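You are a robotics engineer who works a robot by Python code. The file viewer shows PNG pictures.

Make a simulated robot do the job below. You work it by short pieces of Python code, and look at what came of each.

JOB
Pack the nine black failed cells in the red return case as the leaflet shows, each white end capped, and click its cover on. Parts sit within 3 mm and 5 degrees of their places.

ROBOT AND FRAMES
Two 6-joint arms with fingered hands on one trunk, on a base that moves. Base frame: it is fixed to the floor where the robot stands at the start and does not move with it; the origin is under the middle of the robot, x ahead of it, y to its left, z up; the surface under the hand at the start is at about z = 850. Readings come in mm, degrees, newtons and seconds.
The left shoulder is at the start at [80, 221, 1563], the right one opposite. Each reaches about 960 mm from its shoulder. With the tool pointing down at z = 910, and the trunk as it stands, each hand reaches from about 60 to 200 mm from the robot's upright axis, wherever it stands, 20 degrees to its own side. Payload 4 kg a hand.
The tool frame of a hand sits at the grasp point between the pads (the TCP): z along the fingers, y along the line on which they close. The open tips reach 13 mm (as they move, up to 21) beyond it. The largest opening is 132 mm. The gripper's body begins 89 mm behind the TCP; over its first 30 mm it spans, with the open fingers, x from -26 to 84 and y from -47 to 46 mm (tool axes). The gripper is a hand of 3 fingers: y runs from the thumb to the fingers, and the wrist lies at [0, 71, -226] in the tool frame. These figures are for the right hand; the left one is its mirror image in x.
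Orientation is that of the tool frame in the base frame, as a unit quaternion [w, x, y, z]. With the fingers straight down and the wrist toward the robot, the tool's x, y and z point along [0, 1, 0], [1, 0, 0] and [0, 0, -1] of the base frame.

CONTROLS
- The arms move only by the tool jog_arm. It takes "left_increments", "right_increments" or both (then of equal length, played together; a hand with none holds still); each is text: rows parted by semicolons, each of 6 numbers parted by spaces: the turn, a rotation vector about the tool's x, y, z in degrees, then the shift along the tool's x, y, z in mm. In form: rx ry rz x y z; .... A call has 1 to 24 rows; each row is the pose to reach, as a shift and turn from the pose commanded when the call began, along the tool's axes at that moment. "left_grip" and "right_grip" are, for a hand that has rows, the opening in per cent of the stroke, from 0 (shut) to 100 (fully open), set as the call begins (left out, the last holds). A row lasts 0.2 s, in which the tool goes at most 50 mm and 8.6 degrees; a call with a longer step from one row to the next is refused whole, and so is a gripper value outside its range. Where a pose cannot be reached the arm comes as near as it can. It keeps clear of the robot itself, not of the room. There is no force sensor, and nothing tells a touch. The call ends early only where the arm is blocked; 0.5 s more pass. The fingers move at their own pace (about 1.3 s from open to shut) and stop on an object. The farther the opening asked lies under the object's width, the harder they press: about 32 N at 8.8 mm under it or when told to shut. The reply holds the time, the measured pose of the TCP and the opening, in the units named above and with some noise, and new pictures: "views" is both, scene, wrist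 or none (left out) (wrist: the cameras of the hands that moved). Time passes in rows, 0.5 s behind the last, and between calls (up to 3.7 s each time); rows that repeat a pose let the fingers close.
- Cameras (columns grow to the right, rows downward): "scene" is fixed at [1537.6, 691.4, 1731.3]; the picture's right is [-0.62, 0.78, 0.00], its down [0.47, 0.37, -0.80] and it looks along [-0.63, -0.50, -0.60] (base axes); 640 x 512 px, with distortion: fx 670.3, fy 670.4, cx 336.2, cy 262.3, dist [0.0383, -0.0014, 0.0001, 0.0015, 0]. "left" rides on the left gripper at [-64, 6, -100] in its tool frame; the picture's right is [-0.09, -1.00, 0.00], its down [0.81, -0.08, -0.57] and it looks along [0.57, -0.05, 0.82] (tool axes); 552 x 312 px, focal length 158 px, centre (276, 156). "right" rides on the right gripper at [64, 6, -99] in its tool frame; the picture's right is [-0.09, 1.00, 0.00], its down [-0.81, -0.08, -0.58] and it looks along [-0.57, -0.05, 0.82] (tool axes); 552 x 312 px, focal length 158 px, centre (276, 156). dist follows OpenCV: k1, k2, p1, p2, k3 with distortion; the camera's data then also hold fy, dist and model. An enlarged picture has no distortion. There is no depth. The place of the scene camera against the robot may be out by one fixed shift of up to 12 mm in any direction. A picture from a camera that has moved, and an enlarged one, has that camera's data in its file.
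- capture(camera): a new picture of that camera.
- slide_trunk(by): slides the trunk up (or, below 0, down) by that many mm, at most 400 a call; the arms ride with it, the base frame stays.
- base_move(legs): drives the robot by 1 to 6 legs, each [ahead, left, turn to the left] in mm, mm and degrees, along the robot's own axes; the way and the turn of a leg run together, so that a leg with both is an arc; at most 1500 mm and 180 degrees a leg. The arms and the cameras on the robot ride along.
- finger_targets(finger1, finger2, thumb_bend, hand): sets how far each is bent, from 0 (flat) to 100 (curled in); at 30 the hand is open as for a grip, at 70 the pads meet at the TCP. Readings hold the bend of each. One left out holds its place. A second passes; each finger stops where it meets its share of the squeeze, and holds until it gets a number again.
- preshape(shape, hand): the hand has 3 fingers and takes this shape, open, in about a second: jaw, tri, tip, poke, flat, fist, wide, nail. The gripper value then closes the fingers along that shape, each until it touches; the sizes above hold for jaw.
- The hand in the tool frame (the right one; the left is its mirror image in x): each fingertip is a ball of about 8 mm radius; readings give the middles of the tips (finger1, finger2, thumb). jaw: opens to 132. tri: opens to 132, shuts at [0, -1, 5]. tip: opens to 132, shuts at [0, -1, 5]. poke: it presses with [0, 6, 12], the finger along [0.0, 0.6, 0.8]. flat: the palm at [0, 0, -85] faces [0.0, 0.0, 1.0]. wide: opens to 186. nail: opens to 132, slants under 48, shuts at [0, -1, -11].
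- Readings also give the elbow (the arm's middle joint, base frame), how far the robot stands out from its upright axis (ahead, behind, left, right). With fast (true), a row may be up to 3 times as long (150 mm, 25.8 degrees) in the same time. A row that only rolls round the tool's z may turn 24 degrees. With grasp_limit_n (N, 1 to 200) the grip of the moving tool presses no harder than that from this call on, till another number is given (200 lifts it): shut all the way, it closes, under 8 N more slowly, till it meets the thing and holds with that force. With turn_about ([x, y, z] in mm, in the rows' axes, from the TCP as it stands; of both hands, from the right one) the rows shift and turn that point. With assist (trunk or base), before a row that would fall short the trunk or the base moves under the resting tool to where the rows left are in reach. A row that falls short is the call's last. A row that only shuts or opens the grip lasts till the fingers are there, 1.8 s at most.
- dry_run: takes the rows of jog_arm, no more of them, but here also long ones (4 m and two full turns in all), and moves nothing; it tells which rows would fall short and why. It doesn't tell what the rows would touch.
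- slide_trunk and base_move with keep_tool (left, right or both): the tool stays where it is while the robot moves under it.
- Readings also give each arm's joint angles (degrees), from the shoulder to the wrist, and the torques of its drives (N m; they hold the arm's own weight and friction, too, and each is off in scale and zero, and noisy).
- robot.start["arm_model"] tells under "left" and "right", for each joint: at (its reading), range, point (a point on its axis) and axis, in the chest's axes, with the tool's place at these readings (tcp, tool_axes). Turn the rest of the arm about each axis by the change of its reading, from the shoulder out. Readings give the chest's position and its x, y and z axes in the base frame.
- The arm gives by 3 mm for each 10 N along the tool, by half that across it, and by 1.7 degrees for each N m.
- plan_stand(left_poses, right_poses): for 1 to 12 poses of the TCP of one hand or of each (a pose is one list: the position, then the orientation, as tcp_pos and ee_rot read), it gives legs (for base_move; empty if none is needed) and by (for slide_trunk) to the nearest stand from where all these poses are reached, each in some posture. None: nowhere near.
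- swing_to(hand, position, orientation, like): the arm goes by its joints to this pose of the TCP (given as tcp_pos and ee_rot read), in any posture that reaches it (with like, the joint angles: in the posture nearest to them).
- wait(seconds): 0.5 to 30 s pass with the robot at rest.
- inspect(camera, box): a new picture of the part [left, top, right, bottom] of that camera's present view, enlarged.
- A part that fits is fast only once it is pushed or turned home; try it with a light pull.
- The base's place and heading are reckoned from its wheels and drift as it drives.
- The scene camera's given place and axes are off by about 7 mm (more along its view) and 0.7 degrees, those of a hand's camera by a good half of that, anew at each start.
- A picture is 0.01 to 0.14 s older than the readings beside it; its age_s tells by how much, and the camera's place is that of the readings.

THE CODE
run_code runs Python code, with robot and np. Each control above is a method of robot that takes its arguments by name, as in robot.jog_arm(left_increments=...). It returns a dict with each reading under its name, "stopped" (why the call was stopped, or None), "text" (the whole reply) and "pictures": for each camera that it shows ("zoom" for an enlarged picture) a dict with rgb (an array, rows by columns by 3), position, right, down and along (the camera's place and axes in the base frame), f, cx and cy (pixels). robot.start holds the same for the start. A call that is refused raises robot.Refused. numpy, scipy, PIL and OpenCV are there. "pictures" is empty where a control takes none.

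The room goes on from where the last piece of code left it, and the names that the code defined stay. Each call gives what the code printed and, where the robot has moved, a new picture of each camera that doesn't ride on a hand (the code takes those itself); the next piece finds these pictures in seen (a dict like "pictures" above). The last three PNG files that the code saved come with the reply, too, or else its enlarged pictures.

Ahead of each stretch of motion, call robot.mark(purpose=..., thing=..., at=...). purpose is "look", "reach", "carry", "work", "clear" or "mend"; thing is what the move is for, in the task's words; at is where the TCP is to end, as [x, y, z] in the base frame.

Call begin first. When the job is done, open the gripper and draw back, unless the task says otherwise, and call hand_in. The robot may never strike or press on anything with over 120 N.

Request:
begin()

```text
The code runs in /workdir/runs/start0.
t: 0.0
left_tcp_pos: [636.3, 314.8, 985.2]
left_ee_rot: [-0.001, 0.707, 0.707, -0.001]
left_grip_width: 132.1
left_shape: jaw
left_bend: [30.0, 30.0, 30.0]
left_fingertips: [[-12.0, 74.3, 4.3], [11.6, 73.7, 4.6], [0.0, -74.0, 3.4]]
left_joint angles: [8.6, 53.6, 0.0, 15.5, -5.8, -108.5, -8.5]
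left_joint torques: [-0.51, 18.63, 0.03, 5.26, -0.06, -0.59, 0.08]
left_elbow: [403.6, 269.0, 1372.4]
right_tcp_pos: [631.3, -157.3, 985.3]
right_ee_rot: [0.0, 0.707, 0.707, -0.001]
right_grip_width: 132.0
right_shape: jaw
right_bend: [30.0, 30.0, 30.0]
right_fingertips: [[12.2, 74.2, 4.8], [-11.4, 73.2, 4.7], [-0.7, -75.2, 4.2]]
right_joint angles: [-5.8, 46.2, 0.0, 30.3, 4.2, -116.1, 6.3]
right_joint torques: [-0.58, 21.98, -0.74, 7.85, -0.07, -0.26, 0.18]
right_elbow: [373.7, -192.8, 1332.3]
trunk travel left (down, up): [-816.0, 24.0]
robot x, y, heading: [-0.1, 2.3, -0.1]
stands out: [767.0, 290.0, 360.0, 299.0]
chest position: [6.0, 1.4, 1563.2]
chest axes: [[1.0, 0.0, -0.0039], [0.0, 1.0, -0.0005], [0.0039, 0.0005, 1.0]]
at 0 s; pictures: scene
```

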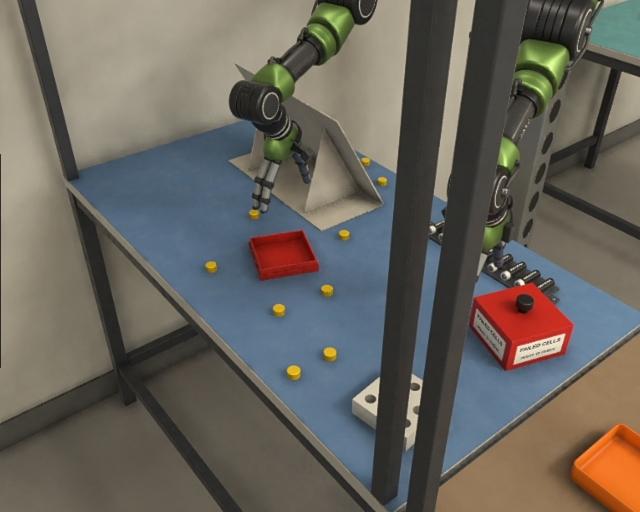

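```python
from PIL import Image
import json
print(robot.start.keys())
print(robot.start['arm_model'])
def save(p,name,scale=1):
    im=Image.fromarray(p['rgb'])
    if scale!=1: im=im.resize((im.width*scale,im.height*scale),Image.LANCZOS)
    im.save(name)
L0=robot.capture(camera='left'); R0=robot.capture(camera='right')
print(L0['text'])
save(L0['pictures']['left'],'l.png',2); save(R0['pictures']['right'],'r.png',2)
for k,p in [('l',L0['pictures']['left']),('r',R0['pictures']['right']),('s',robot.start['pictures']['scene'])]:
    print({a:b for a,b in p.items() if a!='rgb'})
```

```text
dict_keys(['stopped', 'text', 't', 'left_tcp_pos', 'left_ee_rot', 'left_grip_width', 'left_shape', 'left_bend', 'left_fingertips', 'left_joint angles', 'left_joint torques', 'left_elbow', 'right_tcp_pos', 'right_ee_rot', 'right_grip_width', 'right_shape', 'right_bend', 'right_fingertips', 'right_joint angles', 'right_joint torques', 'right_elbow', 'trunk travel left (down, up)', 'robot x, y, heading', 'stands out', 'chest position', 'chest axes', 'pictures', 'arm_model'])
{'left': {'at': [8.58, 53.56, 0.0, 15.5, -5.78, -108.53, -8.45], 'range': [[-107.0, 107.0], [-66.0, 124.0], [0.0, 0.0], [2.0, 147.0], [-164.0, 164.0], [-115.0, 115.0], [-172.0, 172.0]], 'point': [[73.5, 220.1, 104.1], [73.9, 220.1, 0.5], [163.6, 233.6, -65.9], [395.2, 268.6, -190.4], [483.2, 281.9, -264.6], [698.3, 314.3, -346.8], [653.6, 314.3, -400.7]], 'axis': [[-0.0039, -0.0005, 1.0], [0.1493, -0.9888, 0.0001], [0.0, 0.0, 0.0], [0.1493, -0.9888, 0.0001], [-0.9249, -0.1396, 0.3536], [0.1133, -0.9891, -0.0941], [0.638, -0.0002, 0.77]], 'slides': [False, False, False, False, False, False, False], 'tcp': [629.0, 314.4, -572.8], 'tool_axes': [[-0.0001, 1.0, 0.0004], [1.0, 0.0001, 0.0062], [0.0062, 0.0004, -1.0]]}, 'right':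 {'at': [-5.85, 46.19, 0.0, 30.28, 4.17, -116.12, 6.33], 'range': [[-107.0, 107.0], [-66.0, 124.0], [0.0, 0.0], [2.0, 147.0], [-164.0, 164.0], [-115.0, 115.0], [-172.0, 172.0]], 'point': [[73.5, -221.6, 103.9], [73.9, -221.6, 0.3], [154.9, -213.2, -77.2], [370.1, -191.2, -230.7], [467.4, -181.2, -292.8], [692.5, -158.2, -346.4], [647.9, -158.2, -400.3]], 'axis': [[0.0039, 0.0005, -1.0], [0.1019, -0.9948, -0.0001], [0.0, 0.0, 0.0], [0.1019, -0.9948, -0.0001], [0.9681, 0.0992, -0.2302], [0.085, -0.9939, -0.0708], [-0.6379, 0.0003, -0.7701]], 'slides': [False, False, False, False, False, False, False], 'tcp': [623.2, -158.1, -572.4], 'tool_axes': [[-0.0001, 1.0, 0.0005], [1.0, 0.0001, 0.0064], [0.0064, 0.0005, -1.0]]}}
taken
{'position': array([ 643.1,  252.7, 1083.3]), 'right': array([-0.9958, -0.0916,  0.0026]), 'down': array([-0.0735,  0.8154,  0.5743]), 'along': array([-0.0547,  0.5717, -0.8187]), 'f': 158.4, 'cx': 276.0, 'cy': 156.0, 'age_s': 0.044}
{'position': array([ 637. ,  -93.1, 1085.4]), 'right': array([ 0.9956, -0.0933, -0.0025]), 'down': array([-0.0749, -0.8144,  0.5755]), 'along': array([-0.0558, -0.5728, -0.8178]), 'f': 158.4, 'cx': 276.0, 'cy': 156.0, 'age_s': 0.024}
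{'position': array([1537.6,  691.4, 1731.3]), 'right': array([-0.6216,  0.7833,  0.    ]), 'down': array([ 0.468 ,  0.3714, -0.8019]), 'along': array([-0.6281, -0.4985, -0.5974]), 'f': 670.3, 'cx': 336.2, 'cy': 262.3, 'fy': 670.4, 'dist': array([ 0.0383, -0.0014,  0.0001,  0.0015,  0.    ]), 'model': 'radial', 'age_s': 0.104}
at 0 s; pictures: l.png, r.png
```

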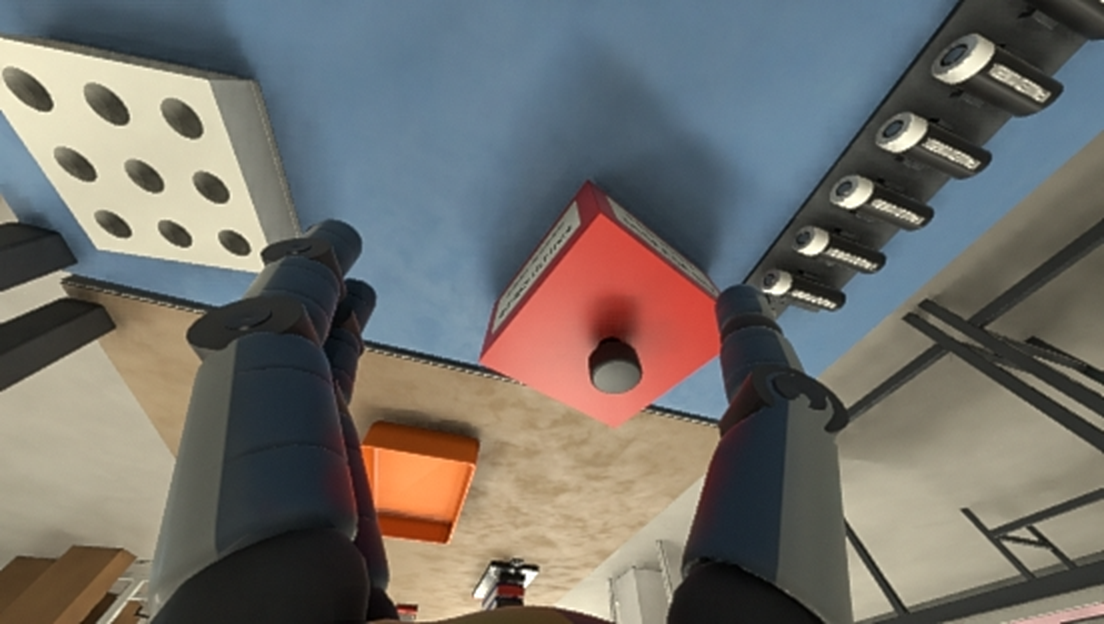

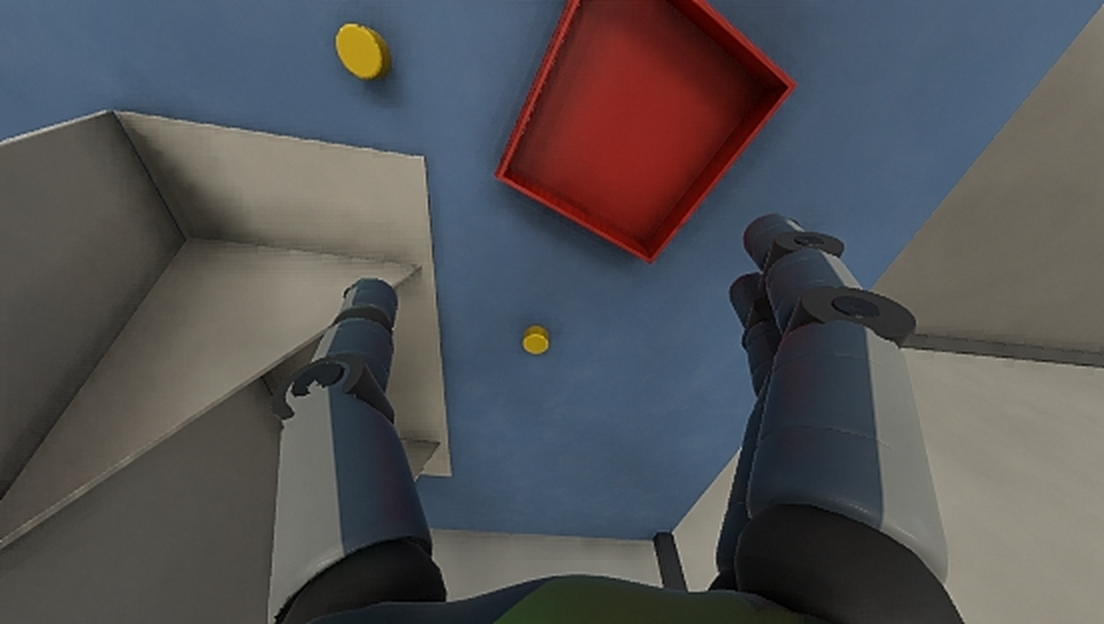

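```python
def insp(cam,box,name):
    r=robot.inspect(camera=cam,box=box)
    p=r['pictures']['zoom']; save(p,name); return p
z1=insp('scene',[200,50,420,290],'z1.png')
z2=insp('scene',[410,190,620,390],'z2.png')
z3=insp('scene',[180,220,450,470],'z3.png')
print(z1['rgb'].shape,{a:b for a,b in z1.items() if a!='rgb'})
```

```text
(512, 640, 3) {'position': array([1537.6,  691.4, 1731.3]), 'right': array([-0.6216,  0.7833,  0.    ]), 'down': array([ 0.468 ,  0.3714, -0.8019]), 'along': array([-0.6281, -0.4985, -0.5974]), 'f': 1434.6, 'cx': 375.9, 'cy': 452.6, 'age_s': 0.104}
at 0 s; pictures: z1.png, z2.png, z3.png
```

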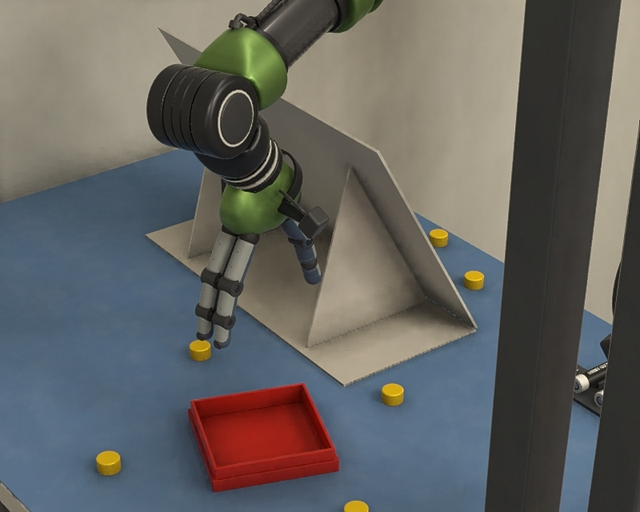

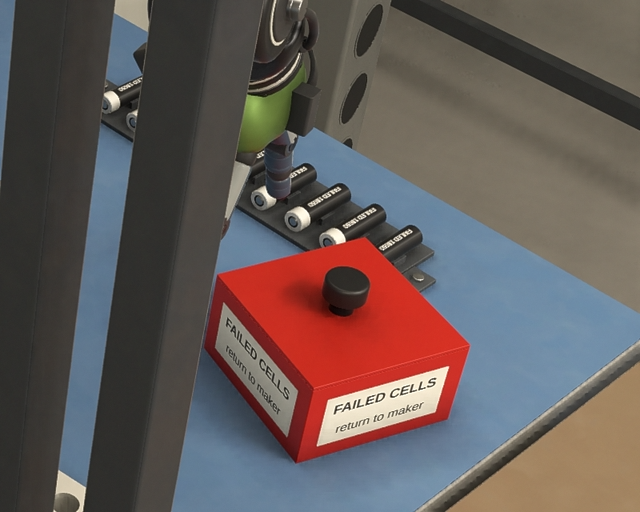

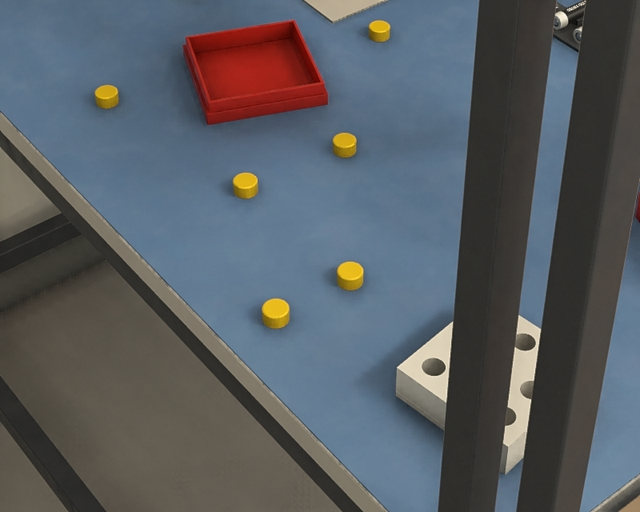

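```python
import cv2
from scipy.spatial.transform import Rotation as Rot
np.set_printoptions(precision=1,suppress=True,linewidth=150)
def ray(p,u,v):
    x=(u-p['cx'])/p['f']; y=(v-p['cy'])/p.get('fy',p['f'])
    if 'dist' in p and p['dist'] is not None:
        q=cv2.undistortPoints(np.array([[[x,y]]],float),np.eye(3),np.array(p['dist'],float))[0,0]; x,y=q
    d=np.array(p['along'])+x*np.array(p['right'])+y*np.array(p['down'])
    return np.array(p['position'],float),d/np.linalg.norm(d)
def bp(p,u,v,z=850):
    o,d=ray(p,u,v); return o+d*(z-o[2])/d[2]
def proj(p,P):
    P=np.asarray(P,float); d=P-np.array(p['position'])
    zz=d@np.array(p['along']); x=d@np.array(p['right'])/zz; y=d@np.array(p['down'])/zz
    if 'dist' in p and p['dist'] is not None:
        k1,k2,p1,p2,k3=p['dist']; r2=x*x+y*y; s=1+k1*r2+k2*r2*r2+k3*r2**3
        x,y=x*s+2*p1*x*y+p2*(r2+2*x*x), y*s+p1*(r2+2*y*y)+2*p2*x*y
    return np.stack([p['cx']+p['f']*x,p['cy']+p.get('fy',p['f'])*y],-1)
def tri(*obs):
    A=np.zeros((3,3));b=np.zeros(3)
    for p,u,v in obs:
        o,d=ray(p,u,v); M=np.eye(3)-np.outer(d,d); A+=M;b+=M@o
    X=np.linalg.solve(A,b)
    return X,[round(float(np.linalg.norm(np.cross(X-ray(p,u,v)[0],ray(p,u,v)[1]))),1) for p,u,v in obs]
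S0=robot.start['pictures']['scene']
Lp=L0['pictures']['left'];Rp=R0['pictures']['right']
print('caps')
for p,u,v in [(z1,200,347),(z1,392,391),(z1,439,235),(z1,474,277),(z1,108,459),(z3,344,140),(z3,245,181),(z3,350,271),(z3,275,308)]:
    print(bp(p,u,v,862))
print('tray top'); 
for u,v in [(191,401),(303,384),(335,449),(213,469)]: print(bp(z1,u,v,875))
print('stand')
for u,v in [(146,235),(344,385),(477,329)]: print(bp(z1,u,v,852))
print('cover bottom')
for u,v in [(205,347),(297,462),(448,418)]: print(bp(z2,u,v,850))
print('cover top')
for u,v in [(219,274),(314,388),(469,346),(366,237)]: print(bp(z2,u,v,920))
print('table corners')
for u,v in [(68,181),(245,122),(640,312),(400,505)]: print(bp(S0,u,v,850))
print('tri')
print(tri((z1,392,391),(Rp,360/2,50/2)))
print(tri((z1,200,347),(Rp,536/2,341/2)))
print(tri((z2,346,279),(Lp,615/2,372/2)))
print(tri((z2,219,274),(Lp,599/2,212/2)))
print(tri((z2,314,388),(Lp,481/2,360/2)))
print(tri((z2,469,346),(Lp,614/2,426/2)))
print(tri((z1,303,384),(Rp,497/2,175/2)))
print(tri((z1,191,401),(Rp,651/2,262/2)))
print(tri((z1,213,469),(Rp,793/2,85/2)))
print(tri((z1,344,385),(Rp,424/2,156/2)))
print(tri((z1,477,329),(Rp,112/2,111/2)))
print(tri((z1,146,235),(Rp,451/2,476/2)))
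```

```text
caps
[ 590.9 -312.7  862. ]
[525.9 -89.4 862. ]
[ 210.3 -259.4  862. ]
[ 270.2 -162.5  862. ]
[ 800.  -238.9  862. ]
[705.9   6.3 862. ]
[814.4 -29.  862. ]
[847.4 128.2 862. ]
[923.5 105.8 862. ]
tray top
[ 686.9 -231.6  875. ]
[ 589.6 -160.3  875. ]
[658.1 -59.  875. ]
[ 758.1 -131.9  875. ]
stand
[ 429.7 -566.   852. ]
[ 537.8 -146.7  852. ]
[352.2 -99.7 852. ]
cover bottom
[611.6 287.4 850. ]
[677.6 398.2 850. ]
[569.5 463.7 850. ]
cover top
[608.  287.7 920. ]
[675.6 398.3 920. ]
[569.  464.1 920. ]
[499.7 353.5 920. ]
table corners
[ 768.3 -814.1  850. ]
[ 222.7 -707.8  850. ]
[365.7 530.7 850. ]
[1022.1  402.1  850. ]
tri
(array([546.3, -70.2, 882.8]), [3.1, 3.1])
(array([ 607.4, -284.4,  873.4]), [10.5, 10.5])
(array([596.5, 378.4, 955.9]), [1.4, 1.4])
(array([618.2, 295.5, 931.7]), [3.4, 3.4])
(array([678.6, 402.3, 926.6]), [3.4, 3.4])
(array([574.7, 466.3, 927.3]), [2.1, 2.1])
(array([ 606.6, -135.2,  894.5]), [7.3, 7.3])
(array([ 700. , -206.5,  886.6]), [9.4, 9.4])
(array([ 766.1, -110.8,  885.7]), [9.6, 9.6])
(array([ 560.6, -121.6,  876.1]), [4.7, 4.7])
(array([383.8, -79.6, 873.1]), [1.9, 1.9])
(array([ 436.6, -558.3,  846. ]), [10.2, 10.2])
at 0 s; pictures: none, as the robot has not moved
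```

```python
import time
AM=robot.start['arm_model']
def q2R(q): return Rot.from_quat([q[1],q[2],q[3],q[0]]).as_matrix()
def R2q(R):
    q=Rot.from_matrix(R).as_quat(); return [q[3],q[0],q[1],q[2]]
def fk_chest(h,q,allpts=False):
    m=AM[h]; T=np.eye(4); pts=[]
    for i in range(7):
        a=np.array(m['axis'][i]); p=np.array(m['point'][i])
        pts.append(T[:3,:3]@p+T[:3,3])
        if np.linalg.norm(a)<.5: continue
        R=Rot.from_rotvec(a/np.linalg.norm(a)*np.radians(q[i]-m['at'][i])).as_matrix()
        Ti=np.eye(4);Ti[:3,:3]=R;Ti[:3,3]=p-R@p; T=T@Ti
    P=T[:3,:3]@np.array(m['tcp'])+T[:3,3]; R=T[:3,:3]@np.array(m['tool_axes']).T
    return (P,R,np.array(pts)) if allpts else (P,R)
st=robot.start
C=np.array(st['chest position']);CA=np.array(st['chest axes']).T
for h in ['left','right']:
    P,R=fk_chest(h,st[h+'_joint angles']); print(C+CA@P,st[h+'_tcp_pos']); print(np.round(CA@R,3))
za=insp('scene',[230,130,337,215],'za.png')
zb=insp('scene',[430,205,537,290],'zb.png')
zc=insp('scene',[225,50,390,182],'zc.png')
```

```text
[633.2 315.8 988.1] [636.3, 314.8, 985.2]
[[ 0.  1.  0.]
 [ 1. -0. -0.]
 [-0.  0. -1.]]
[ 627.3 -157.3  988.6] [631.3, -157.3, 985.3]
[[ 0.  1.  0.]
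 [ 1. -0.  0.]
 [ 0.  0. -1.]]
at 0 s; pictures: za.png, zb.png, zc.png
```

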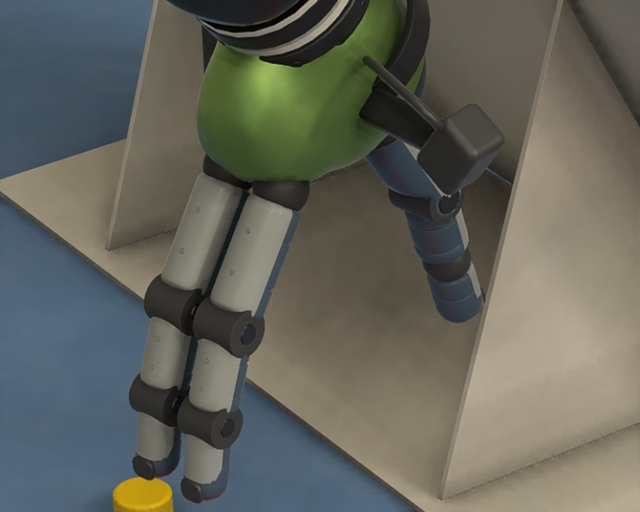

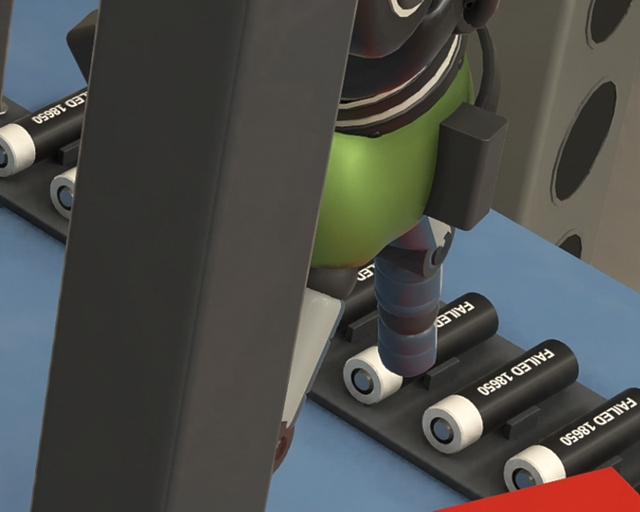

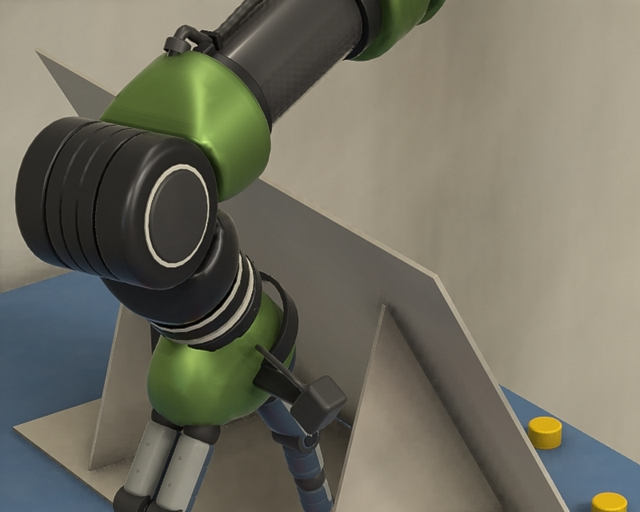

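```python
def pose(r,h): return np.array(r[h+'_tcp_pos'],float),q2R(r[h+'_ee_rot'])
P,R=pose(st,'right')
for t in st['right_fingertips']: print(P+R@t,proj(za,P+R@t))
P,R=pose(st,'left')
for t in st['left_fingertips']: print(P+R@t,proj(zb,P+R@t))
# stand top corners: in the vertical plane of the base side edge
def plane_hit(p,u,v,P0,n):
    o,d=ray(p,u,v); return o+d*((P0-o)@n)/(d@n)
a=bp(z1,344,385,852);b=bp(z1,477,329,852);c=bp(z1,146,235,852)
n=(c-a)/np.linalg.norm(c-a)
print(plane_hit(z1,379,150,a,n),plane_hit(z1,159,28,c,n))
```

```text
[ 705.5 -145.1  980.4] [236.3 509.5]
[ 704.5 -168.7  980.5] [188.6 485.2]
[ 556.1 -158.   981.2] [486.  325.3]
[710.6 302.8 980.7] [164.7 590.1]
[710.  326.4 980.4] [238.  623.1]
[562.3 314.8 982. ] [443.  359.5]
[ 491.6 -134.8 1116.1] [ 384.7 -554.4 1114.2]
at 0 s; pictures: none, as the robot has not moved
```

```python
from scipy.optimize import least_squares
R_DOWN=np.array([[0,1,0],[1,0,0],[0,0,-1]],float).T
def rz(a): return Rot.from_euler('z',a,degrees=True).as_matrix()
def rx(a): return Rot.from_euler('x',a,degrees=True).as_matrix()
def ry(a): return Rot.from_euler('y',a,degrees=True).as_matrix()
def rv(v): return Rot.from_rotvec(np.radians(np.asarray(v,float))).as_matrix()
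def ori(yaw,tx=0,ty=0): return rz(yaw)@R_DOWN@rx(tx)@ry(ty)
IDX=[0,1,3,4,5,6]
_AX={h:[np.array(a)/max(np.linalg.norm(a),1e-9) for a in AM[h]['axis']] for h in AM}
_PT={h:[np.array(a,float) for a in AM[h]['point']] for h in AM}
def _rod(a,t):
    K=np.array([[0,-a[2],a[1]],[a[2],0,-a[0]],[-a[1],a[0],0]]); return np.eye(3)+np.sin(t)*K+(1-np.cos(t))*K@K
def fkj(h,q):
    m=AM[h]; Rm=np.eye(3);t=np.zeros(3); ax=[];pt=[]
    for i in IDX:
        a=_AX[h][i];p=_PT[h][i]; ax.append(Rm@a);pt.append(Rm@p+t)
        Ri=_rod(a,np.radians(q[i]-m['at'][i])); t=t+Rm@(p-Ri@p); Rm=Rm@Ri
    P=Rm@np.array(m['tcp'])+t; R=Rm@np.array(m['tool_axes']).T
    ax=np.array(ax);pt=np.array(pt)
    J=np.vstack([np.cross(ax,P-pt).T,ax.T*200])
    return P,R,J,pt
def ik(h,P,R,q0,C_=None,CA_=None):
    C_=C if C_ is None else C_; CA_=CA if CA_ is None else CA_
    Pc=CA_.T@(np.asarray(P,float)-C_);Rc=CA_.T@R; q=np.array(q0,float)
    for it in range(40):
        p,r,J,pt=fkj(h,q)
        e=np.r_[Pc-p,200*Rot.from_matrix(Rc@r.T).as_rotvec()]
        if np.linalg.norm(e)<.2: break
        dq=J.T@np.linalg.solve(J@J.T+25*np.eye(6),e); dq*=min(1,.4/np.abs(dq).max())
        q[IDX]+=np.degrees(dq)
    rg=np.array(AM[h]['range']); mar=np.minimum(q-rg[:,0],rg[:,1]-q)[IDX].min()
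    return q,(mar if np.linalg.norm(e)<1 else -999),C_+pt@CA_.T
# camera in the tool frame
def cam_in_tool(r,h,p):
    P,R=pose(r,h); return R.T@(np.array(p['position'])-P),R.T@np.array([p['right'],p['down'],p['along']]).T
CT={'left':cam_in_tool(st,'left',Lp),'right':cam_in_tool(st,'right',Rp)}
def vcam(h,P,R):
    t,M=CT[h];M=R@M
    return dict(position=P+R@t,right=M[:,0],down=M[:,1],along=M[:,2],f=158.4,cx=276,cy=156)
mask=np.zeros((312,552),np.uint8)
for poly in [[(132,312),(135,190),(170,138),(200,138),(222,290),(280,285),(355,290),(362,135),(372,105),(420,112),(460,160),(482,312)]]:
    cv2.fillPoly(mask,[np.array(poly)],1)
LB=np.array([[360,-90,860],[253,-510,860],[500,-125,1115],[393,-545,1115]],float)
uu,vv=np.meshgrid(np.linspace(0,1,9),np.linspace(0,1,7))
LP=(LB[0]+uu.reshape(-1,1)*(LB[1]-LB[0])+vv.reshape(-1,1)*(LB[2]-LB[0]))
nL=np.cross(LB[2]-LB[0],LB[1]-LB[0]);nL/=np.linalg.norm(nL); nL*=-np.sign(nL[0]); print(nL)
res=[]
rng=np.random.default_rng(0)
for k in range(40000):
    P=rng.uniform([120,-320,950],[330,100,1200]);yaw=rng.uniform(-60,130);tx=rng.uniform(-50,50);ty=rng.uniform(-70,70)
    R=ori(yaw,tx,ty);c=vcam('right',P,R)
    d=LP-c['position']
    if (d@c['along']).min()<30: continue
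    uv=proj(c,LP);ok=(uv[:,0]>2)&(uv[:,0]<549)&(uv[:,1]>2)&(uv[:,1]<309)
    vis=ok.copy();vis[ok]=mask[uv[ok,1].astype(int),uv[ok,0].astype(int)]==0
    dist=np.linalg.norm(d,axis=1);cs=(-d@nL)/dist
    if vis.mean()<.93 or (P-LB[0])@nL<90: continue
    res.append((vis.mean(),(cs/dist).min()*1000,P,yaw,tx,ty))
print(len(res))
res.sort(key=lambda r:-(r[0]*5+r[1]))
n=0
for r in res[:400]:
    q,m,pt=ik('right',r[2],ori(*r[3:]),[0,0,0,90,0,-60,-r[3]*.8])
    if m>3:
        print(round(r[0],2),round(r[1],2),r[2],np.array(r[3:]),q,round(m),pt[4]);n+=1
        if n>25:break
```

```text
[-0.8  0.2  0.5]
1665
at 0 s; pictures: none, as the robot has not moved
```

```python
def ik_multi(h,P,R,C_=None,seeds=None):
    best=None
    s=1 if h=='left' else -1
    for q0 in seeds or [[0,10,0,90,0,-70,0],[0,10,0,90,50,-70,90],[0,10,0,90,-50,-70,-90],[0,10,0,90,50,-70,-90],[0,10,0,90,-50,-70,90],[0,0,0,90,0,-10,150],[0,0,0,90,0,-10,-150]]:
        q,m,pt=ik(h,P,R,q0,C_)
        if best is None or m>best[1]: best=(q,m,pt)
    return best
n=0
t0=time.time()
for r in res[::3]:
    q,m,pt=ik_multi('right',r[2],ori(*r[3:]))
    if m>3:
        print(round(r[0],2),round(r[1],2),r[2],np.array(r[3:]),q,round(m),pt[4]);n+=1
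        if n>30:break
    if time.time()-t0>50:break
print(np.array([r[3:] for r in res[:20]]),np.array([r[2] for r in res[:20]]))
```

```text
1.0 0.28 [316.   93.9 998.5] [ 10.3 -47.6 -69. ] [ -70.2   38.7    0.    24.2   -9.8 -110.7  111.5] 4 [ 266.5  298.9 1105.3]
[[124.3  42.7  -9.7]
 [ 77.3  -5.5 -45.1]
 [ 80.4  -1.8 -43.1]
 [  8.2 -48.1   3.7]
 [-16.1 -46.9  23.4]
 [  7.5 -46.6  -3.2]
 [ 24.9 -44.1 -15.4]
 [ 95.1  20.9 -34. ]
 [ 85.3  -6.4 -48. ]
 [127.1  49.8  -8.2]
 [125.8  34.5 -10.8]
 [111.6  44.6 -16.4]
 [  6.7 -40.7  13.6]
 [126.2  45.4   4.7]
 [ 91.1  18.1 -28.1]
 [  8.5 -39.6   1.7]
 [ 96.9 -14.8 -54.4]
 [ 98.7  44.  -26.1]
 [112.5  39.5 -10.4]
 [  9.9 -40.6   6.6]] [[ 196.6 -266.1 1088.5]
 [ 137.4 -287.1 1154.2]
 [ 187.1 -257.  1145.3]
 [ 168.5 -213.4 1138.1]
 [ 121.4 -231.7 1185.6]
 [ 135.  -239.3 1181.8]
 [ 139.5 -233.5 1192.3]
 [ 153.1 -192.9 1193.6]
 [ 174.  -293.2 1140.6]
 [ 133.1 -263.2 1182.4]
 [ 171.2 -293.9 1124.3]
 [ 130.  -145.9 1120.7]
 [ 145.  -317.6 1195.2]
 [ 172.4 -211.7 1167.1]
 [ 184.7 -226.9 1098.2]
 [ 134.8 -267.3 1143.6]
 [ 149.6 -230.6 1140.1]
 [ 130.6 -135.1 1172.4]
 [ 151.7 -161.1 1143.4]
 [ 183.8 -222.  1189. ]]
at 0 s; pictures: none, as the robot has not moved
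```

```python
def view_score(h,P,R):
    c=vcam(h,P,R); d=LP-c['position']
    zz=d@c['along']
    uv=proj(c,LP);ok=(zz>10)&(uv[:,0]>2)&(uv[:,0]<549)&(uv[:,1]>2)&(uv[:,1]<309)
    mk=mask if h=='right' else mask[:,::-1]
    vis=ok.copy();vis[ok]=mk[uv[ok,1].astype(int),uv[ok,0].astype(int)]==0
    dist=np.linalg.norm(d,axis=1);cs=(-d@nL)/dist
    return vis,(cs/dist)*1000
for h in ['right','left']:
    out=[];t0=time.time()
    rg=np.array(AM[h]['range'])
    while time.time()-t0<25:
        q=rng.uniform([-70,-30,0,30,-90,-108,-160],[70,60,0,135,90,30,160])
        p,r,J,pt=fkj(h,q);P=C+CA@p;R=CA@r
        if not(140<P[0]<420 and -400<P[1]<300 and 940<P[2]<1250) or (P-LB[0])@nL<90: continue
        vis,cs=view_score(h,P,R)
        if vis.mean()>.7: out.append((vis.mean(),cs.min(),P,R,q))
    out.sort(key=lambda r:-(r[0]*3+r[1]))
    print(h,len(out))
    for o in out[:12]: print(round(o[0],2),round(o[1],2),o[2],Rot.from_matrix(o[3]@R_DOWN.T).as_euler('ZYX',degrees=True),o[4])
```

```text
right 22
0.97 0.56 [ 353.   -14.1 1074.8] [-38.7 -65.1  20.7] [-68.4 -17.9   0.  119.8 -26.3 -92.1  86.9]
0.83 0.94 [ 323.1 -206.5 1083.3] [-179.8   20.7   54.5] [ -56.6  -22.4    0.   115.1  -79.4  -96.2 -142.4]
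1.0 0.26 [ 404.5   54.2 1080.8] [-161.5  -55.7   97.9] [ -67.6   22.2    0.    55.7  -58.1 -100.1  148.9]
0.76 0.95 [ 298.2 -362.1 1060.5] [107.6 -14.2  -9.5] [  38.   -21.9    0.   133.8   -8.3  -85.9 -142.5]
0.95 0.37 [ 415.2  -25.1 1205.3] [-166.   -21.6  103.4] [-62.7   8.3   0.   85.4 -86.4 -97.3 151.8]
0.92 0.39 [ 360.   -67.2 1101.5] [-118.7  -47.3   35.9] [ -54.9   -2.     0.   113.5  -28.  -107.4  138.8]
0.87 0.52 [ 390.7  -22.6 1160.8] [-46.8 -61.4  27.9] [ -59.   -13.9    0.   132.1  -22.3 -100.6   76. ]
0.79 0.74 [ 308.6 -166.5 1089.6] [-131.4  -27.8   55.8] [-63.7 -29.1   0.  128.3 -45.2 -85.5 160. ]
0.84 0.55 [ 372.7 -132.  1177.5] [-121.5  -47.3   67.7] [-59.7 -19.4   0.  131.  -45.6 -93.1 121. ]
0.89 0.38 [ 381.   147.9 1206.6] [-118.7  -16.9   43. ] [-69.8  17.9   0.  107.4 -35.9 -96.6 153.1]
0.92 0.22 [ 408.8  223.7 1018.4] [-30.  -53.6 -10.3] [-67.1  37.8   0.   44.6 -11.9 -91.9 105.3]
0.75 0.71 [ 284.6   -5.5 1032.4] [ 16.4 -42.4  -8.9] [ -65.4  -21.     0.   124.8   -6.3 -107.5   53.2]
left 284
0.89 1.29 [ 269.9 -204.1 1100.8] [-77.9 -80.4  10.5] [-65.4 -19.4   0.  117.5   0.1 -57.5  -2.8]
0.89 1.23 [ 268.1 -188.1 1109.6] [ 14.4 -45.1 -59.8] [-64.3 -19.3   0.  122.7  19.9 -64.7  33.9]
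0.81 1.45 [ 252.1 -226.6 1057.2] [ 15.1 -40.3 -59.9] [-68.8 -14.9   0.  110.9  21.9 -56.3  37.5]
0.9 1.16 [ 304.3 -309.4 1177.6] [ -7.2 -37.8 -37.2] [ -64.2   13.5    0.   109.6   22.  -102.4   41.8]
0.98 0.81 [ 292.1  -75.  1121.3] [-34.1 -54.9 -40.7] [ -29.3  -19.8    0.   129.5   31.4 -103.3  -26.5]
0.97 0.82 [ 282.6 -127.6 1206.8] [ 27.4  -9.4 -82.1] [-37.6 -28.3   0.  130.2  71.6 -68.   16.1]
0.92 0.93 [ 258.8 -120.5 1029.4] [  60.3  -35.1 -113.9] [-69.2 -24.1   0.   82.7 -13.3  25.3  60.3]
0.83 1.21 [ 308.6 -193.4 1084.9] [  59.2  -56.5 -113.5] [-62.5 -19.7   0.   98.5  39.4 -13.6  -9.1]
0.79 1.28 [ 286.5 -216.7 1042.2] [ 47.9 -48.1 -97.7] [-69.7 -16.6   0.   92.8  28.2 -11.8  16.3]
1.0 0.65 [ 312.7  -40.6 1170.5] [ 14.3 -15.5 -71.5] [ -10.7  -22.4    0.   128.2   69.3 -107.4    9.4]
1.0 0.63 [ 331.4  -40.4 1168. ] [ 19.7 -15.1 -73.6] [ -10.2  -22.8    0.   126.6   69.9 -102.1    8.7]
0.81 1.2 [ 264.4 -250.4 1160.9] [-124.   -49.4   29.5] [ -65.2    1.7    0.   121.    -7.1 -100.8  -40.4]
at 0 s; pictures: none, as the robot has not moved
```

```python
from scipy.interpolate import PchipInterpolator, CubicSpline
last=st
cmd={h:pose(st,h) for h in ['left','right']}
cmd={h:(cmd[h][0],R_DOWN.copy()) for h in cmd}
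LOG=[]
def ang(Ra,Rb): return np.degrees(np.linalg.norm(Rot.from_matrix(Ra.T@Rb).as_rotvec()))
def dense(wps,n=60,blend=True):
    # piecewise linear poses, corners rounded by smoothing
    Ps=[];Rs=[]
    for (P0,R0_),(P1,R1) in zip(wps[:-1],wps[1:]):
        P0=np.asarray(P0,float);P1=np.asarray(P1,float)
        w=Rot.from_matrix(R0_.T@R1).as_rotvec()
        m=max(2,int(max(np.linalg.norm(P1-P0),np.degrees(np.linalg.norm(w))*5.5)/2)+1)
        for s in np.arange(m)/m:
            Ps.append(P0+s*(P1-P0));Rs.append(R0_@Rot.from_rotvec(w*s).as_matrix())
    Ps.append(np.asarray(wps[-1][0],float));Rs.append(wps[-1][1])
    return np.array(Ps),np.array(Rs)
def smooth(Ps,Rs,rad):
    k=int(rad/2)
    if k<1: return Ps,Rs
    n=len(Ps);P2=Ps.copy();R2=Rs.copy()
    for i in range(n):
        j=min(k,i,n-1-i)
        if j<1: continue
        P2[i]=Ps[i-j:i+j+1].mean(0);U,_,Vt=np.linalg.svd(Rs[i-j:i+j+1].mean(0));R2[i]=U@Vt
    return P2,R2
def plan(start,wps,step=44,rad=30,end=10,begin=18,n=None):
    Ps,Rs=smooth(*dense([start]+list(wps)),rad)
    dr=np.degrees(np.linalg.norm(Rot.from_matrix(np.einsum('nji,njk->nik',Rs[:-1],Rs[1:])).as_rotvec(),axis=1))
    ds=np.maximum(np.linalg.norm(np.diff(Ps,axis=0),axis=1),dr*min(step,46)/8.2)+1e-9
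    s=np.r_[0,np.cumsum(ds)];Ltot=s[-1]
    sm=(s[1:]+s[:-1])/2
    v=np.minimum(step,np.minimum(np.sqrt(min(begin,step)**2+2*20*sm),np.sqrt(min(end,step)**2+2*12*(Ltot-sm))))
    t=np.r_[0,np.cumsum(ds/v)]
    N=max(int(np.ceil(t[-1])),1) if n is None else n
    out=[]
    for tt in np.linspace(0,t[-1],N+1)[1:]:
        x=np.interp(tt,t,np.arange(len(t)));i=min(int(x),len(t)-2);f=x-i
        out.append((Ps[i]+f*(Ps[i+1]-Ps[i]),Rs[i]@Rot.from_rotvec(f*Rot.from_matrix(Rs[i].T@Rs[i+1]).as_rotvec()).as_matrix()))
    return out
def rows_txt(c,poses):
    P0,R0_=c
    return '; '.join(' '.join('%.3f'%x for x in np.r_[np.degrees(Rot.from_matrix(R0_.T@R).as_rotvec()),R0_.T@(P-P0)]) for P,R in poses)
def chest(r=None):
    r=r or last
    return np.array(r['chest position']),np.array(r['chest axes']).T
def sim(h,poses,q0=None,C_=None,verbose=True,CA_=None):
    c,ca=chest(); c=c if C_ is None else C_; ca=ca if CA_ is None else CA_
    q=np.array(last[h+'_joint angles'] if q0 is None else q0,float);out=[]
    for P,R in poses:
        q,m,pt=ik(h,P,R,q,c,ca);out.append((q,m,pt))
        if verbose: print(P,q,round(m),'elb',pt[2],'wr',pt[4])
    return out
def status(r=None,hs=('left','right')):
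    r=r or last
    print('t',r['t'],'stopped',r['stopped'],'chest',r['chest position'],'base',r['robot x, y, heading'])
    for h in hs:
        P,R=pose(r,h)
        print(h,P,'err',P-cmd[h][0],np.round(np.degrees(Rot.from_matrix(R@cmd[h][1].T).as_rotvec()),1),'w',r[h+'_grip_width'],'q',r[h+'_joint angles'])
def run(left=None,right=None,lg=None,rg=None,views='none',quiet=False,**kw):
    global last
    n=max(len(left or []),len(right or []))
    seq={'left':left,'right':right}
    for h in seq:
        if seq[h]: seq[h]=list(seq[h])+[seq[h][-1]]*(n-len(seq[h]))
    k=int(np.ceil(n/24));sz=int(np.ceil(n/k))
    for i in range(0,n,sz):
        a={}
        for h,g in [('left',lg),('right',rg)]:
            if seq[h]:
                a[h+'_increments']=rows_txt(cmd[h],seq[h][i:i+sz])
                if g is not None and i==0: a[h+'_grip']=float(g)
        if views!='none' and i+sz>=n: a['views']=views
        r=robot.jog_arm(**a,**kw);last=r;LOG.append(r)
        for h in seq:
            if seq[h]: cmd[h]=seq[h][i:i+sz][-1]
        if r['stopped']:
            print('STOPPED',r['text']);break
    if not quiet: status(hs=[h for h in seq if seq[h]])
    return r
def handpts(h,P,R,w=132):
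    s=1 if h=='right' else -1; o=w/2+9
    pts=[([12*s,o,5],9),([-12*s,o,5],9),([0,-o,4],9),([0,o*.5+30,-40],25),([0,-o*.5-25,-40],15),([0,0,-115],48),([66*s,6,-105],22),([0,30,-170],45),([0,71,-226],55)]
    return np.array([P+R@np.array(p) for p,_ in pts]),np.array([r for _,r in pts])
LPd=np.array([LB[0]+a*(LB[1]-LB[0])+b*(LB[2]-LB[0]) for a in np.linspace(0,1,44) for b in np.linspace(0,1,30)])
def board_clear(h,P,R,w=132):
    p,r=handpts(h,P,R,w); return (np.linalg.norm(p[:,None]-LPd[None],axis=2).min(1)-r).min()
pth=plan(cmd['right'],[([615,-50,1005],ori(22)),([450,25,1010],ori(60)),([290,-50,1010],ori(90)),([235,-190,1010],ori(104))],rad=60)
o=sim('right',pth)
print([round(board_clear('right',*p)) for p in pth])
print(robot.dry_run(right_increments=rows_txt(cmd['right'],pth[:24]))['text'])
```

```text
[ 627.4 -131.8  990. ] [  -8.7   48.3    0.    26.4    2.5 -114.6    3.7] 0 elb [ 381.6 -173.9 1342.3] wr [ 697.8 -125.4 1215.5]
[621.1 -93.  997.1] [ -13.2   47.6    0.    29.    -0.  -116.6   -0. ] -2 elb [ 374.5 -150.9 1338.7] wr [ 689.9  -76.8 1222.7]
[ 606.4  -59.9 1002.6] [ -17.5   44.5    0.    35.9   -3.  -120.3   -4.6] -5 elb [ 356.5 -133.2 1322.5] wr [ 672.2  -34.  1228.2]
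[ 580.8  -35.6 1005.8] [ -21.3   39.     0.    46.5   -6.5 -125.1  -10.2] -10 elb [ 327.3 -123.6 1295.9] wr [ 642.2   -0.7 1231.4]
[ 546.2  -18.7 1007.1] [ -25.1   32.7    0.    57.8  -10.5 -129.2  -16.5] -14 elb [ 292.  -120.6 1268.2] wr [ 601.9   24.7 1232.7]
[ 510.6   -2.5 1008.2] [ -29.3   27.3    0.    66.7  -14.4 -131.9  -22.8] -17 elb [ 259.6 -119.5 1247.7] wr [ 559.6   48.4 1233.7]
[ 474.4   11.  1009.2] [ -33.5   22.5    0.    74.4  -18.3 -133.5  -29. ] -19 elb [ 228.8 -121.6 1231.4] wr [ 515.7   68.4 1234.7]
[ 435.4   11.9 1009.8] [ -37.2   16.7    0.    83.   -22.6 -134.6  -36.2] -20 elb [ 194.5 -133.1 1215. ] wr [ 468.1   74.7 1235.3]
[ 394.3   -1.1 1010. ] [ -40.2    9.7    0.    92.6  -27.2 -134.9  -43.9] -20 elb [ 156.5 -155.4 1200.1] wr [ 417.9   65.6 1235.5]
[ 354.4  -19.8 1010. ] [ -43.     2.5    0.   101.4  -30.8 -134.   -50.7] -19 elb [ 119.6 -183.1 1190.4] wr [ 369.2   49.4 1235.5]
[ 316.2  -41.4 1010. ] [ -45.8   -4.7    0.   109.2  -33.5 -132.3  -56.1] -17 elb [  84.8 -215.2 1186.5] wr [ 322.1   29.1 1235.5]
[ 285.7  -72.9 1010. ] [ -46.9  -12.2    0.   116.4  -35.5 -129.1  -61.3] -14 elb [  51.  -251.1 1188.9] wr [ 283.9   -2.1 1235.5]
[ 265.7 -111.9 1010. ] [ -45.1  -19.6    0.   122.3  -37.2 -124.2  -66.6] -9 elb [  16.6 -283.7 1197.3] wr [ 258.   -41.5 1235.5]
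[ 251.1 -149.  1010. ] [ -41.6  -26.1    0.   126.7  -38.4 -118.2  -71.7] -3 elb [ -17.9 -306.9 1209.9] wr [ 238.9  -79.3 1235.5]
[ 240.9 -175.1 1010. ] [ -38.1  -30.7    0.   129.4  -39.  -113.   -75.5] 2 elb [ -45.  -318.2 1221.6] wr [ 225.5 -106.  1235.5]
[ 235. -190. 1010.] [ -35.6  -33.3    0.   130.7  -39.3 -109.5  -77.9] 6 elb [ -61.8 -321.8 1229.2] wr [ 217.9 -121.3 1235.5]
[80, 76, 71, 62, 52, 48, 51, 54, 62, 80, 100, 112, 115, 115, 116, 116]
right hand would fall short: row 1, 2, 3, 4, 5, 6, 7, 8, 9, 10, 11, 12, 13, 14, 15, 16 (row 1: joint 5 at its end (1 is at the shoulder); short by 9.0 mm and 2.0 degrees; another posture of the arm reaches the last pose; with assist the robot looks for a place from which the rows are in reach)
right fingertips at the last pose, as now bent (base frame): [[202.0, -122.0, 1007.0], [226.0, -116.0, 1007.0], [250.0, -263.0, 1008.0]]
at 0 s; pictures: scene
```

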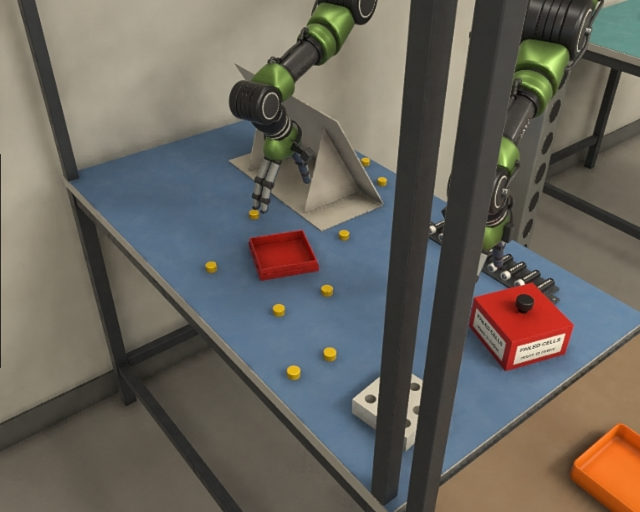

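```python
def orp(yaw,pitch=0,az=0,side=0): return rz(az)@ry(-pitch)@rx(side)@rz(yaw-az)@R_DOWN
out=[];t0=time.time()
while time.time()-t0<40:
    P=rng.uniform([200,-380,960],[380,-100,1150]);yaw=rng.uniform(40,130);pt_=rng.uniform(0,45);sd=rng.uniform(-35,10)
    R=orp(yaw,pt_,0,sd)
    vis,cs=view_score('right',P,R)
    if vis.mean()<.7: continue
    q,m,pt=ik('right',P,R,[-20,-20,0,120,-30,-90,-80])
    if m>7 and board_clear('right',P,R)>40: out.append((vis.mean(),cs.min(),P,np.array([yaw,pt_,sd]),q,vis))
out.sort(key=lambda r:-(r[0]*3+r[1]))
print(len(out))
for o in out[:15]: print(round(o[0],2),round(o[1],2),o[2],o[3],o[4])
print(out[0][5].reshape(7,9)[::-1].astype(int))
```

```text
524
0.86 1.83 [ 269.2 -246.4 1079.4] [107.4  36.5  -5. ] [ -55.4  -50.7    0.   138.   -61.6 -102.   -42.8]
0.86 1.79 [ 275.  -257.2 1045.5] [92.5 18.7  3.9] [ -8.8 -42.3   0.  138.9 -39.  -84.1 -77.8]
0.9 1.64 [ 289.1 -234.9 1065.7] [84.1 33.8  2. ] [-28.3 -46.    0.  139.6 -46.1 -89.8 -45.6]
0.86 1.78 [ 252.2 -258.3 1060.7] [119.4  17.2 -13.4] [-43.4 -44.4   0.  137.  -60.4 -99.7 -77.6]
0.87 1.69 [ 255.2 -232.1 1033.8] [102.2  27.8  -1.1] [-46.9 -48.3   0.  134.5 -52.  -96.2 -46. ]
0.86 1.74 [ 259.1 -271.9 1041.2] [99.3 14.4  4. ] [ -1.1 -44.    0.  139.3 -36.8 -77.4 -90.8]
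0.9 1.59 [ 284.2 -236.3 1071.8] [101.9  24.1  -8.1] [ -39.   -39.7    0.   137.7  -56.9 -103.3  -64.1]
0.87 1.66 [ 275.2 -234.2 1038.3] [92.4 15.9  2.6] [-19.7 -39.    0.  136.8 -40.9 -94.5 -71.9]
0.89 1.58 [ 237.2 -266.4 1032.6] [97.1 34.   9.9] [  39.5  -58.6    0.   135.6   -3.9  -29.3 -124.2]
0.83 1.76 [ 267.6 -269.7 1086.3] [ 87.9  34.8 -10.5] [ -40.9  -47.3    0.   140.   -57.1 -105.7  -40.1]
0.83 1.76 [ 277.7 -267.4 1092.2] [113.1  31.9 -12. ] [-44.4 -47.8   0.  139.1 -66.5 -97.8 -61. ]
0.86 1.65 [ 221.8 -219.3 1027.1] [94.7 24.3  7.4] [-45.8 -53.3   0.  137.6 -41.1 -91.9 -40.1]
0.87 1.59 [ 209.2 -216.3 1019.2] [97.  28.1  6.5] [ -75.5  -54.1    0.   134.8  -37.6 -107.3  -15.3]
0.84 1.66 [ 304.5 -262.5 1048.3] [93.5 22.9 -2.8] [-16.2 -38.6   0.  135.7 -47.8 -87.9 -70.5]
0.83 1.71 [ 285.  -271.  1063.9] [110.6  22.1  -6.3] [-21.7 -44.5   0.  138.5 -54.8 -81.6 -78.2]
[[1 1 1 1 1 0 1 1 1]
 [1 1 1 1 1 0 1 1 1]
 [1 1 1 1 1 1 1 1 1]
 [1 1 1 1 1 1 1 1 1]
 [1 1 1 1 1 1 1 1 0]
 [1 1 1 1 1 1 1 0 0]
 [1 1 1 1 1 0 0 0 0]]
at 0 s; pictures: none, as the robot has not moved
```

```python
pth=plan(cmd['right'],[([640,-90,1000],orp(10,18)),([570,0,1010],orp(40,30)),([440,10,1020],orp(68,30)),([315,-80,1030],orp(85,27)),([280,-235,1040],orp(92,20))],rad=60)
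o=sim('right',pth)
print([round(board_clear('right',*p)) for p in pth])
print(robot.dry_run(right_increments=rows_txt(cmd['right'],pth[:24]))['text'])
```

```text
[ 633.5 -140.2  989. ] [  -7.9   42.2    0.    38.6    3.1 -116.2    6.1] -1 elb [ 357.4 -181.6 1311.3] wr [ 685.9 -135.9 1219.5]
[ 636.1 -113.9  994.7] [ -11.3   36.1    0.    51.3    0.9 -116.1    5.6] -1 elb [ 326.7 -170.8 1282.8] wr [ 660.1 -104.1 1229.6]
[631.5 -87.1 999.6] [ -15.3   31.2    0.    60.6   -2.6 -115.1    4. ] 0 elb [ 298.8 -160.4 1262.5] wr [ 629.8  -70.1 1235.4]
[ 618.3  -62.2 1003.1] [ -19.6   27.2    0.    67.5   -7.2 -114.5    1.3] 1 elb [ 273.1 -151.4 1247.1] wr [ 597.2  -36.2 1237.1]
[ 600.6  -39.3 1005.6] [ -24.1   23.7    0.    72.8  -12.2 -114.2   -1.9] 1 elb [ 249.3 -144.5 1235.3] wr [ 563.6   -4.2 1236.4]
[ 581.2  -17.8 1008.2] [ -28.6   20.5    0.    77.4  -17.2 -113.8   -5.1] 1 elb [ 226.4 -140.3 1225.4] wr [ 528.4   24.4 1234.7]
[ 554.4   -3.1 1011. ] [ -33.    16.7    0.    82.6  -22.4 -114.2   -9.2] 1 elb [ 200.9 -141.6 1215.1] wr [ 489.1   45.5 1232.9]
[ 520.     3.8 1013.8] [ -37.3   12.3    0.    88.4  -27.4 -115.7  -14.1] -1 elb [ 173.1 -149.2 1205.1] wr [ 446.    58.6 1231.5]
[ 481.9    6.5 1016.8] [ -41.9    7.7    0.    94.2  -32.3 -117.4  -19.2] -2 elb [ 145.6 -161.4 1196.9] wr [ 400.7   67.1 1230.4]
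[ 440.2    0.1 1020. ] [ -46.3    2.3    0.   100.7  -36.9 -119.   -24.6] -4 elb [ 116.3 -182.1 1190.2] wr [ 352.4   65.1 1229.7]
[ 400.7  -18.7 1023.1] [ -49.6   -4.     0.   107.6  -40.2 -120.   -29.4] -5 elb [  87.6 -211.1 1186.7] wr [ 308.9   48.7 1230.3]
[ 364.9  -44.  1026. ] [ -52.1  -10.4    0.   114.1  -42.4 -120.5  -32.9] -6 elb [  61.1 -244.3 1187.7] wr [ 271.    24.8 1231.7]
[ 332.9  -73.8 1028.9] [ -53.8  -17.1    0.   120.1  -43.9 -120.2  -36.1] -5 elb [  36.3 -279.8 1193.8] wr [ 238.    -3.9 1233.9]
[ 310.4 -111.3 1031.9] [ -52.5  -23.8    0.   125.6  -44.6 -117.9  -40.3] -3 elb [   8.8 -312.8 1205. ] wr [ 217.4  -41.  1237.5]
[ 298.4 -153.4 1034.7] [ -46.6  -30.     0.   130.1  -45.  -112.7  -46.4] 2 elb [ -26.4 -332.5 1219.7] wr [ 209.6  -83.1 1242.2]
[ 289.7 -192.2 1037.2] [ -38.2  -35.1    0.   133.4  -45.1 -105.7  -53.8] 9 elb [ -65.2 -334.2 1234.7] wr [ 205.3 -121.8 1246.5]
[ 283.5 -219.4 1039. ] [-30.3 -38.3   0.  135.3 -45.  -99.4 -60.2] 12 elb [ -94.9 -322.3 1245.5] wr [ 202.2 -148.8 1249.4]
[ 280. -235. 1040.] [-24.9 -39.9   0.  136.2 -44.8 -95.3 -64.5] 11 elb [-111.6 -309.1 1251.2] wr [ 200.5 -164.3 1251.1]
[78, 66, 57, 51, 54, 64, 65, 55, 44, 34, 44, 67, 86, 96, 97, 96, 96, 95]
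right hand would fall short: row 1, 2, 3, 4, 5, 6, 7, 8, 9, 10, 11, 12, 13, 14, 15, 16, 17, 18 (row 1: joint 5 at its end (1 is at the shoulder); short by 14.0 mm and 4.0 degrees; another posture of the arm reaches the last pose; with assist the robot looks for a place from which the rows are in reach)
right fingertips at the last pose, as now bent (base frame): [[265.0, -162.0, 1032.0], [288.0, -161.0, 1040.0], [281.0, -310.0, 1039.0]]
at 0 s; pictures: scene
```

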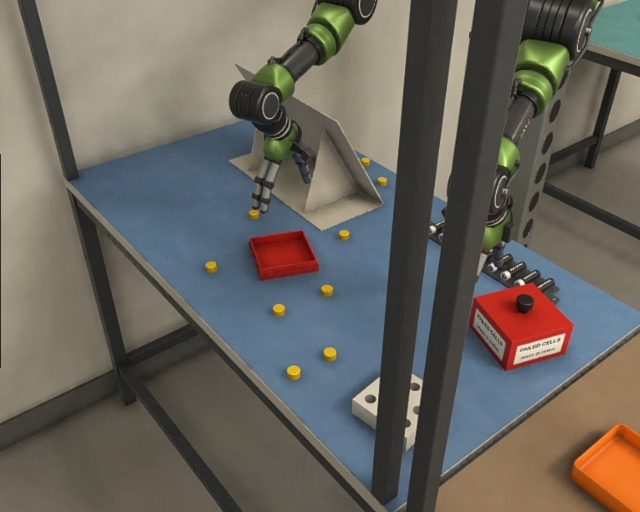

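```python
def fkw(h,q,C_=None):
    c,ca=chest(); c=c if C_ is None else C_
    p,r,J,pt=fkj(h,q); return c+ca@p,ca@r
q0=np.array(st['right_joint angles'])
Pm,Rm=fkw('right',q0); off=cmd['right'][0]-Pm
for j6 in [-116,-115,-114,-113,-112,-111,-110,-108,-106]:
    q=q0.copy();q[5]=j6;P,R=fkw('right',q)
    print(j6,robot.dry_run(right_increments=rows_txt(cmd['right'],[(P+off,R)]))['text'].split('\n')[0][:170])
```

```text
-116 every row is in reach
-115 every row is in reach
-114 every row is in reach
-113 every row is in reach
-112 every row is in reach
-111 every row is in reach
-110 every row is in reach
-108 every row is in reach
-106 every row is in reach
at 0 s; pictures: scene
```

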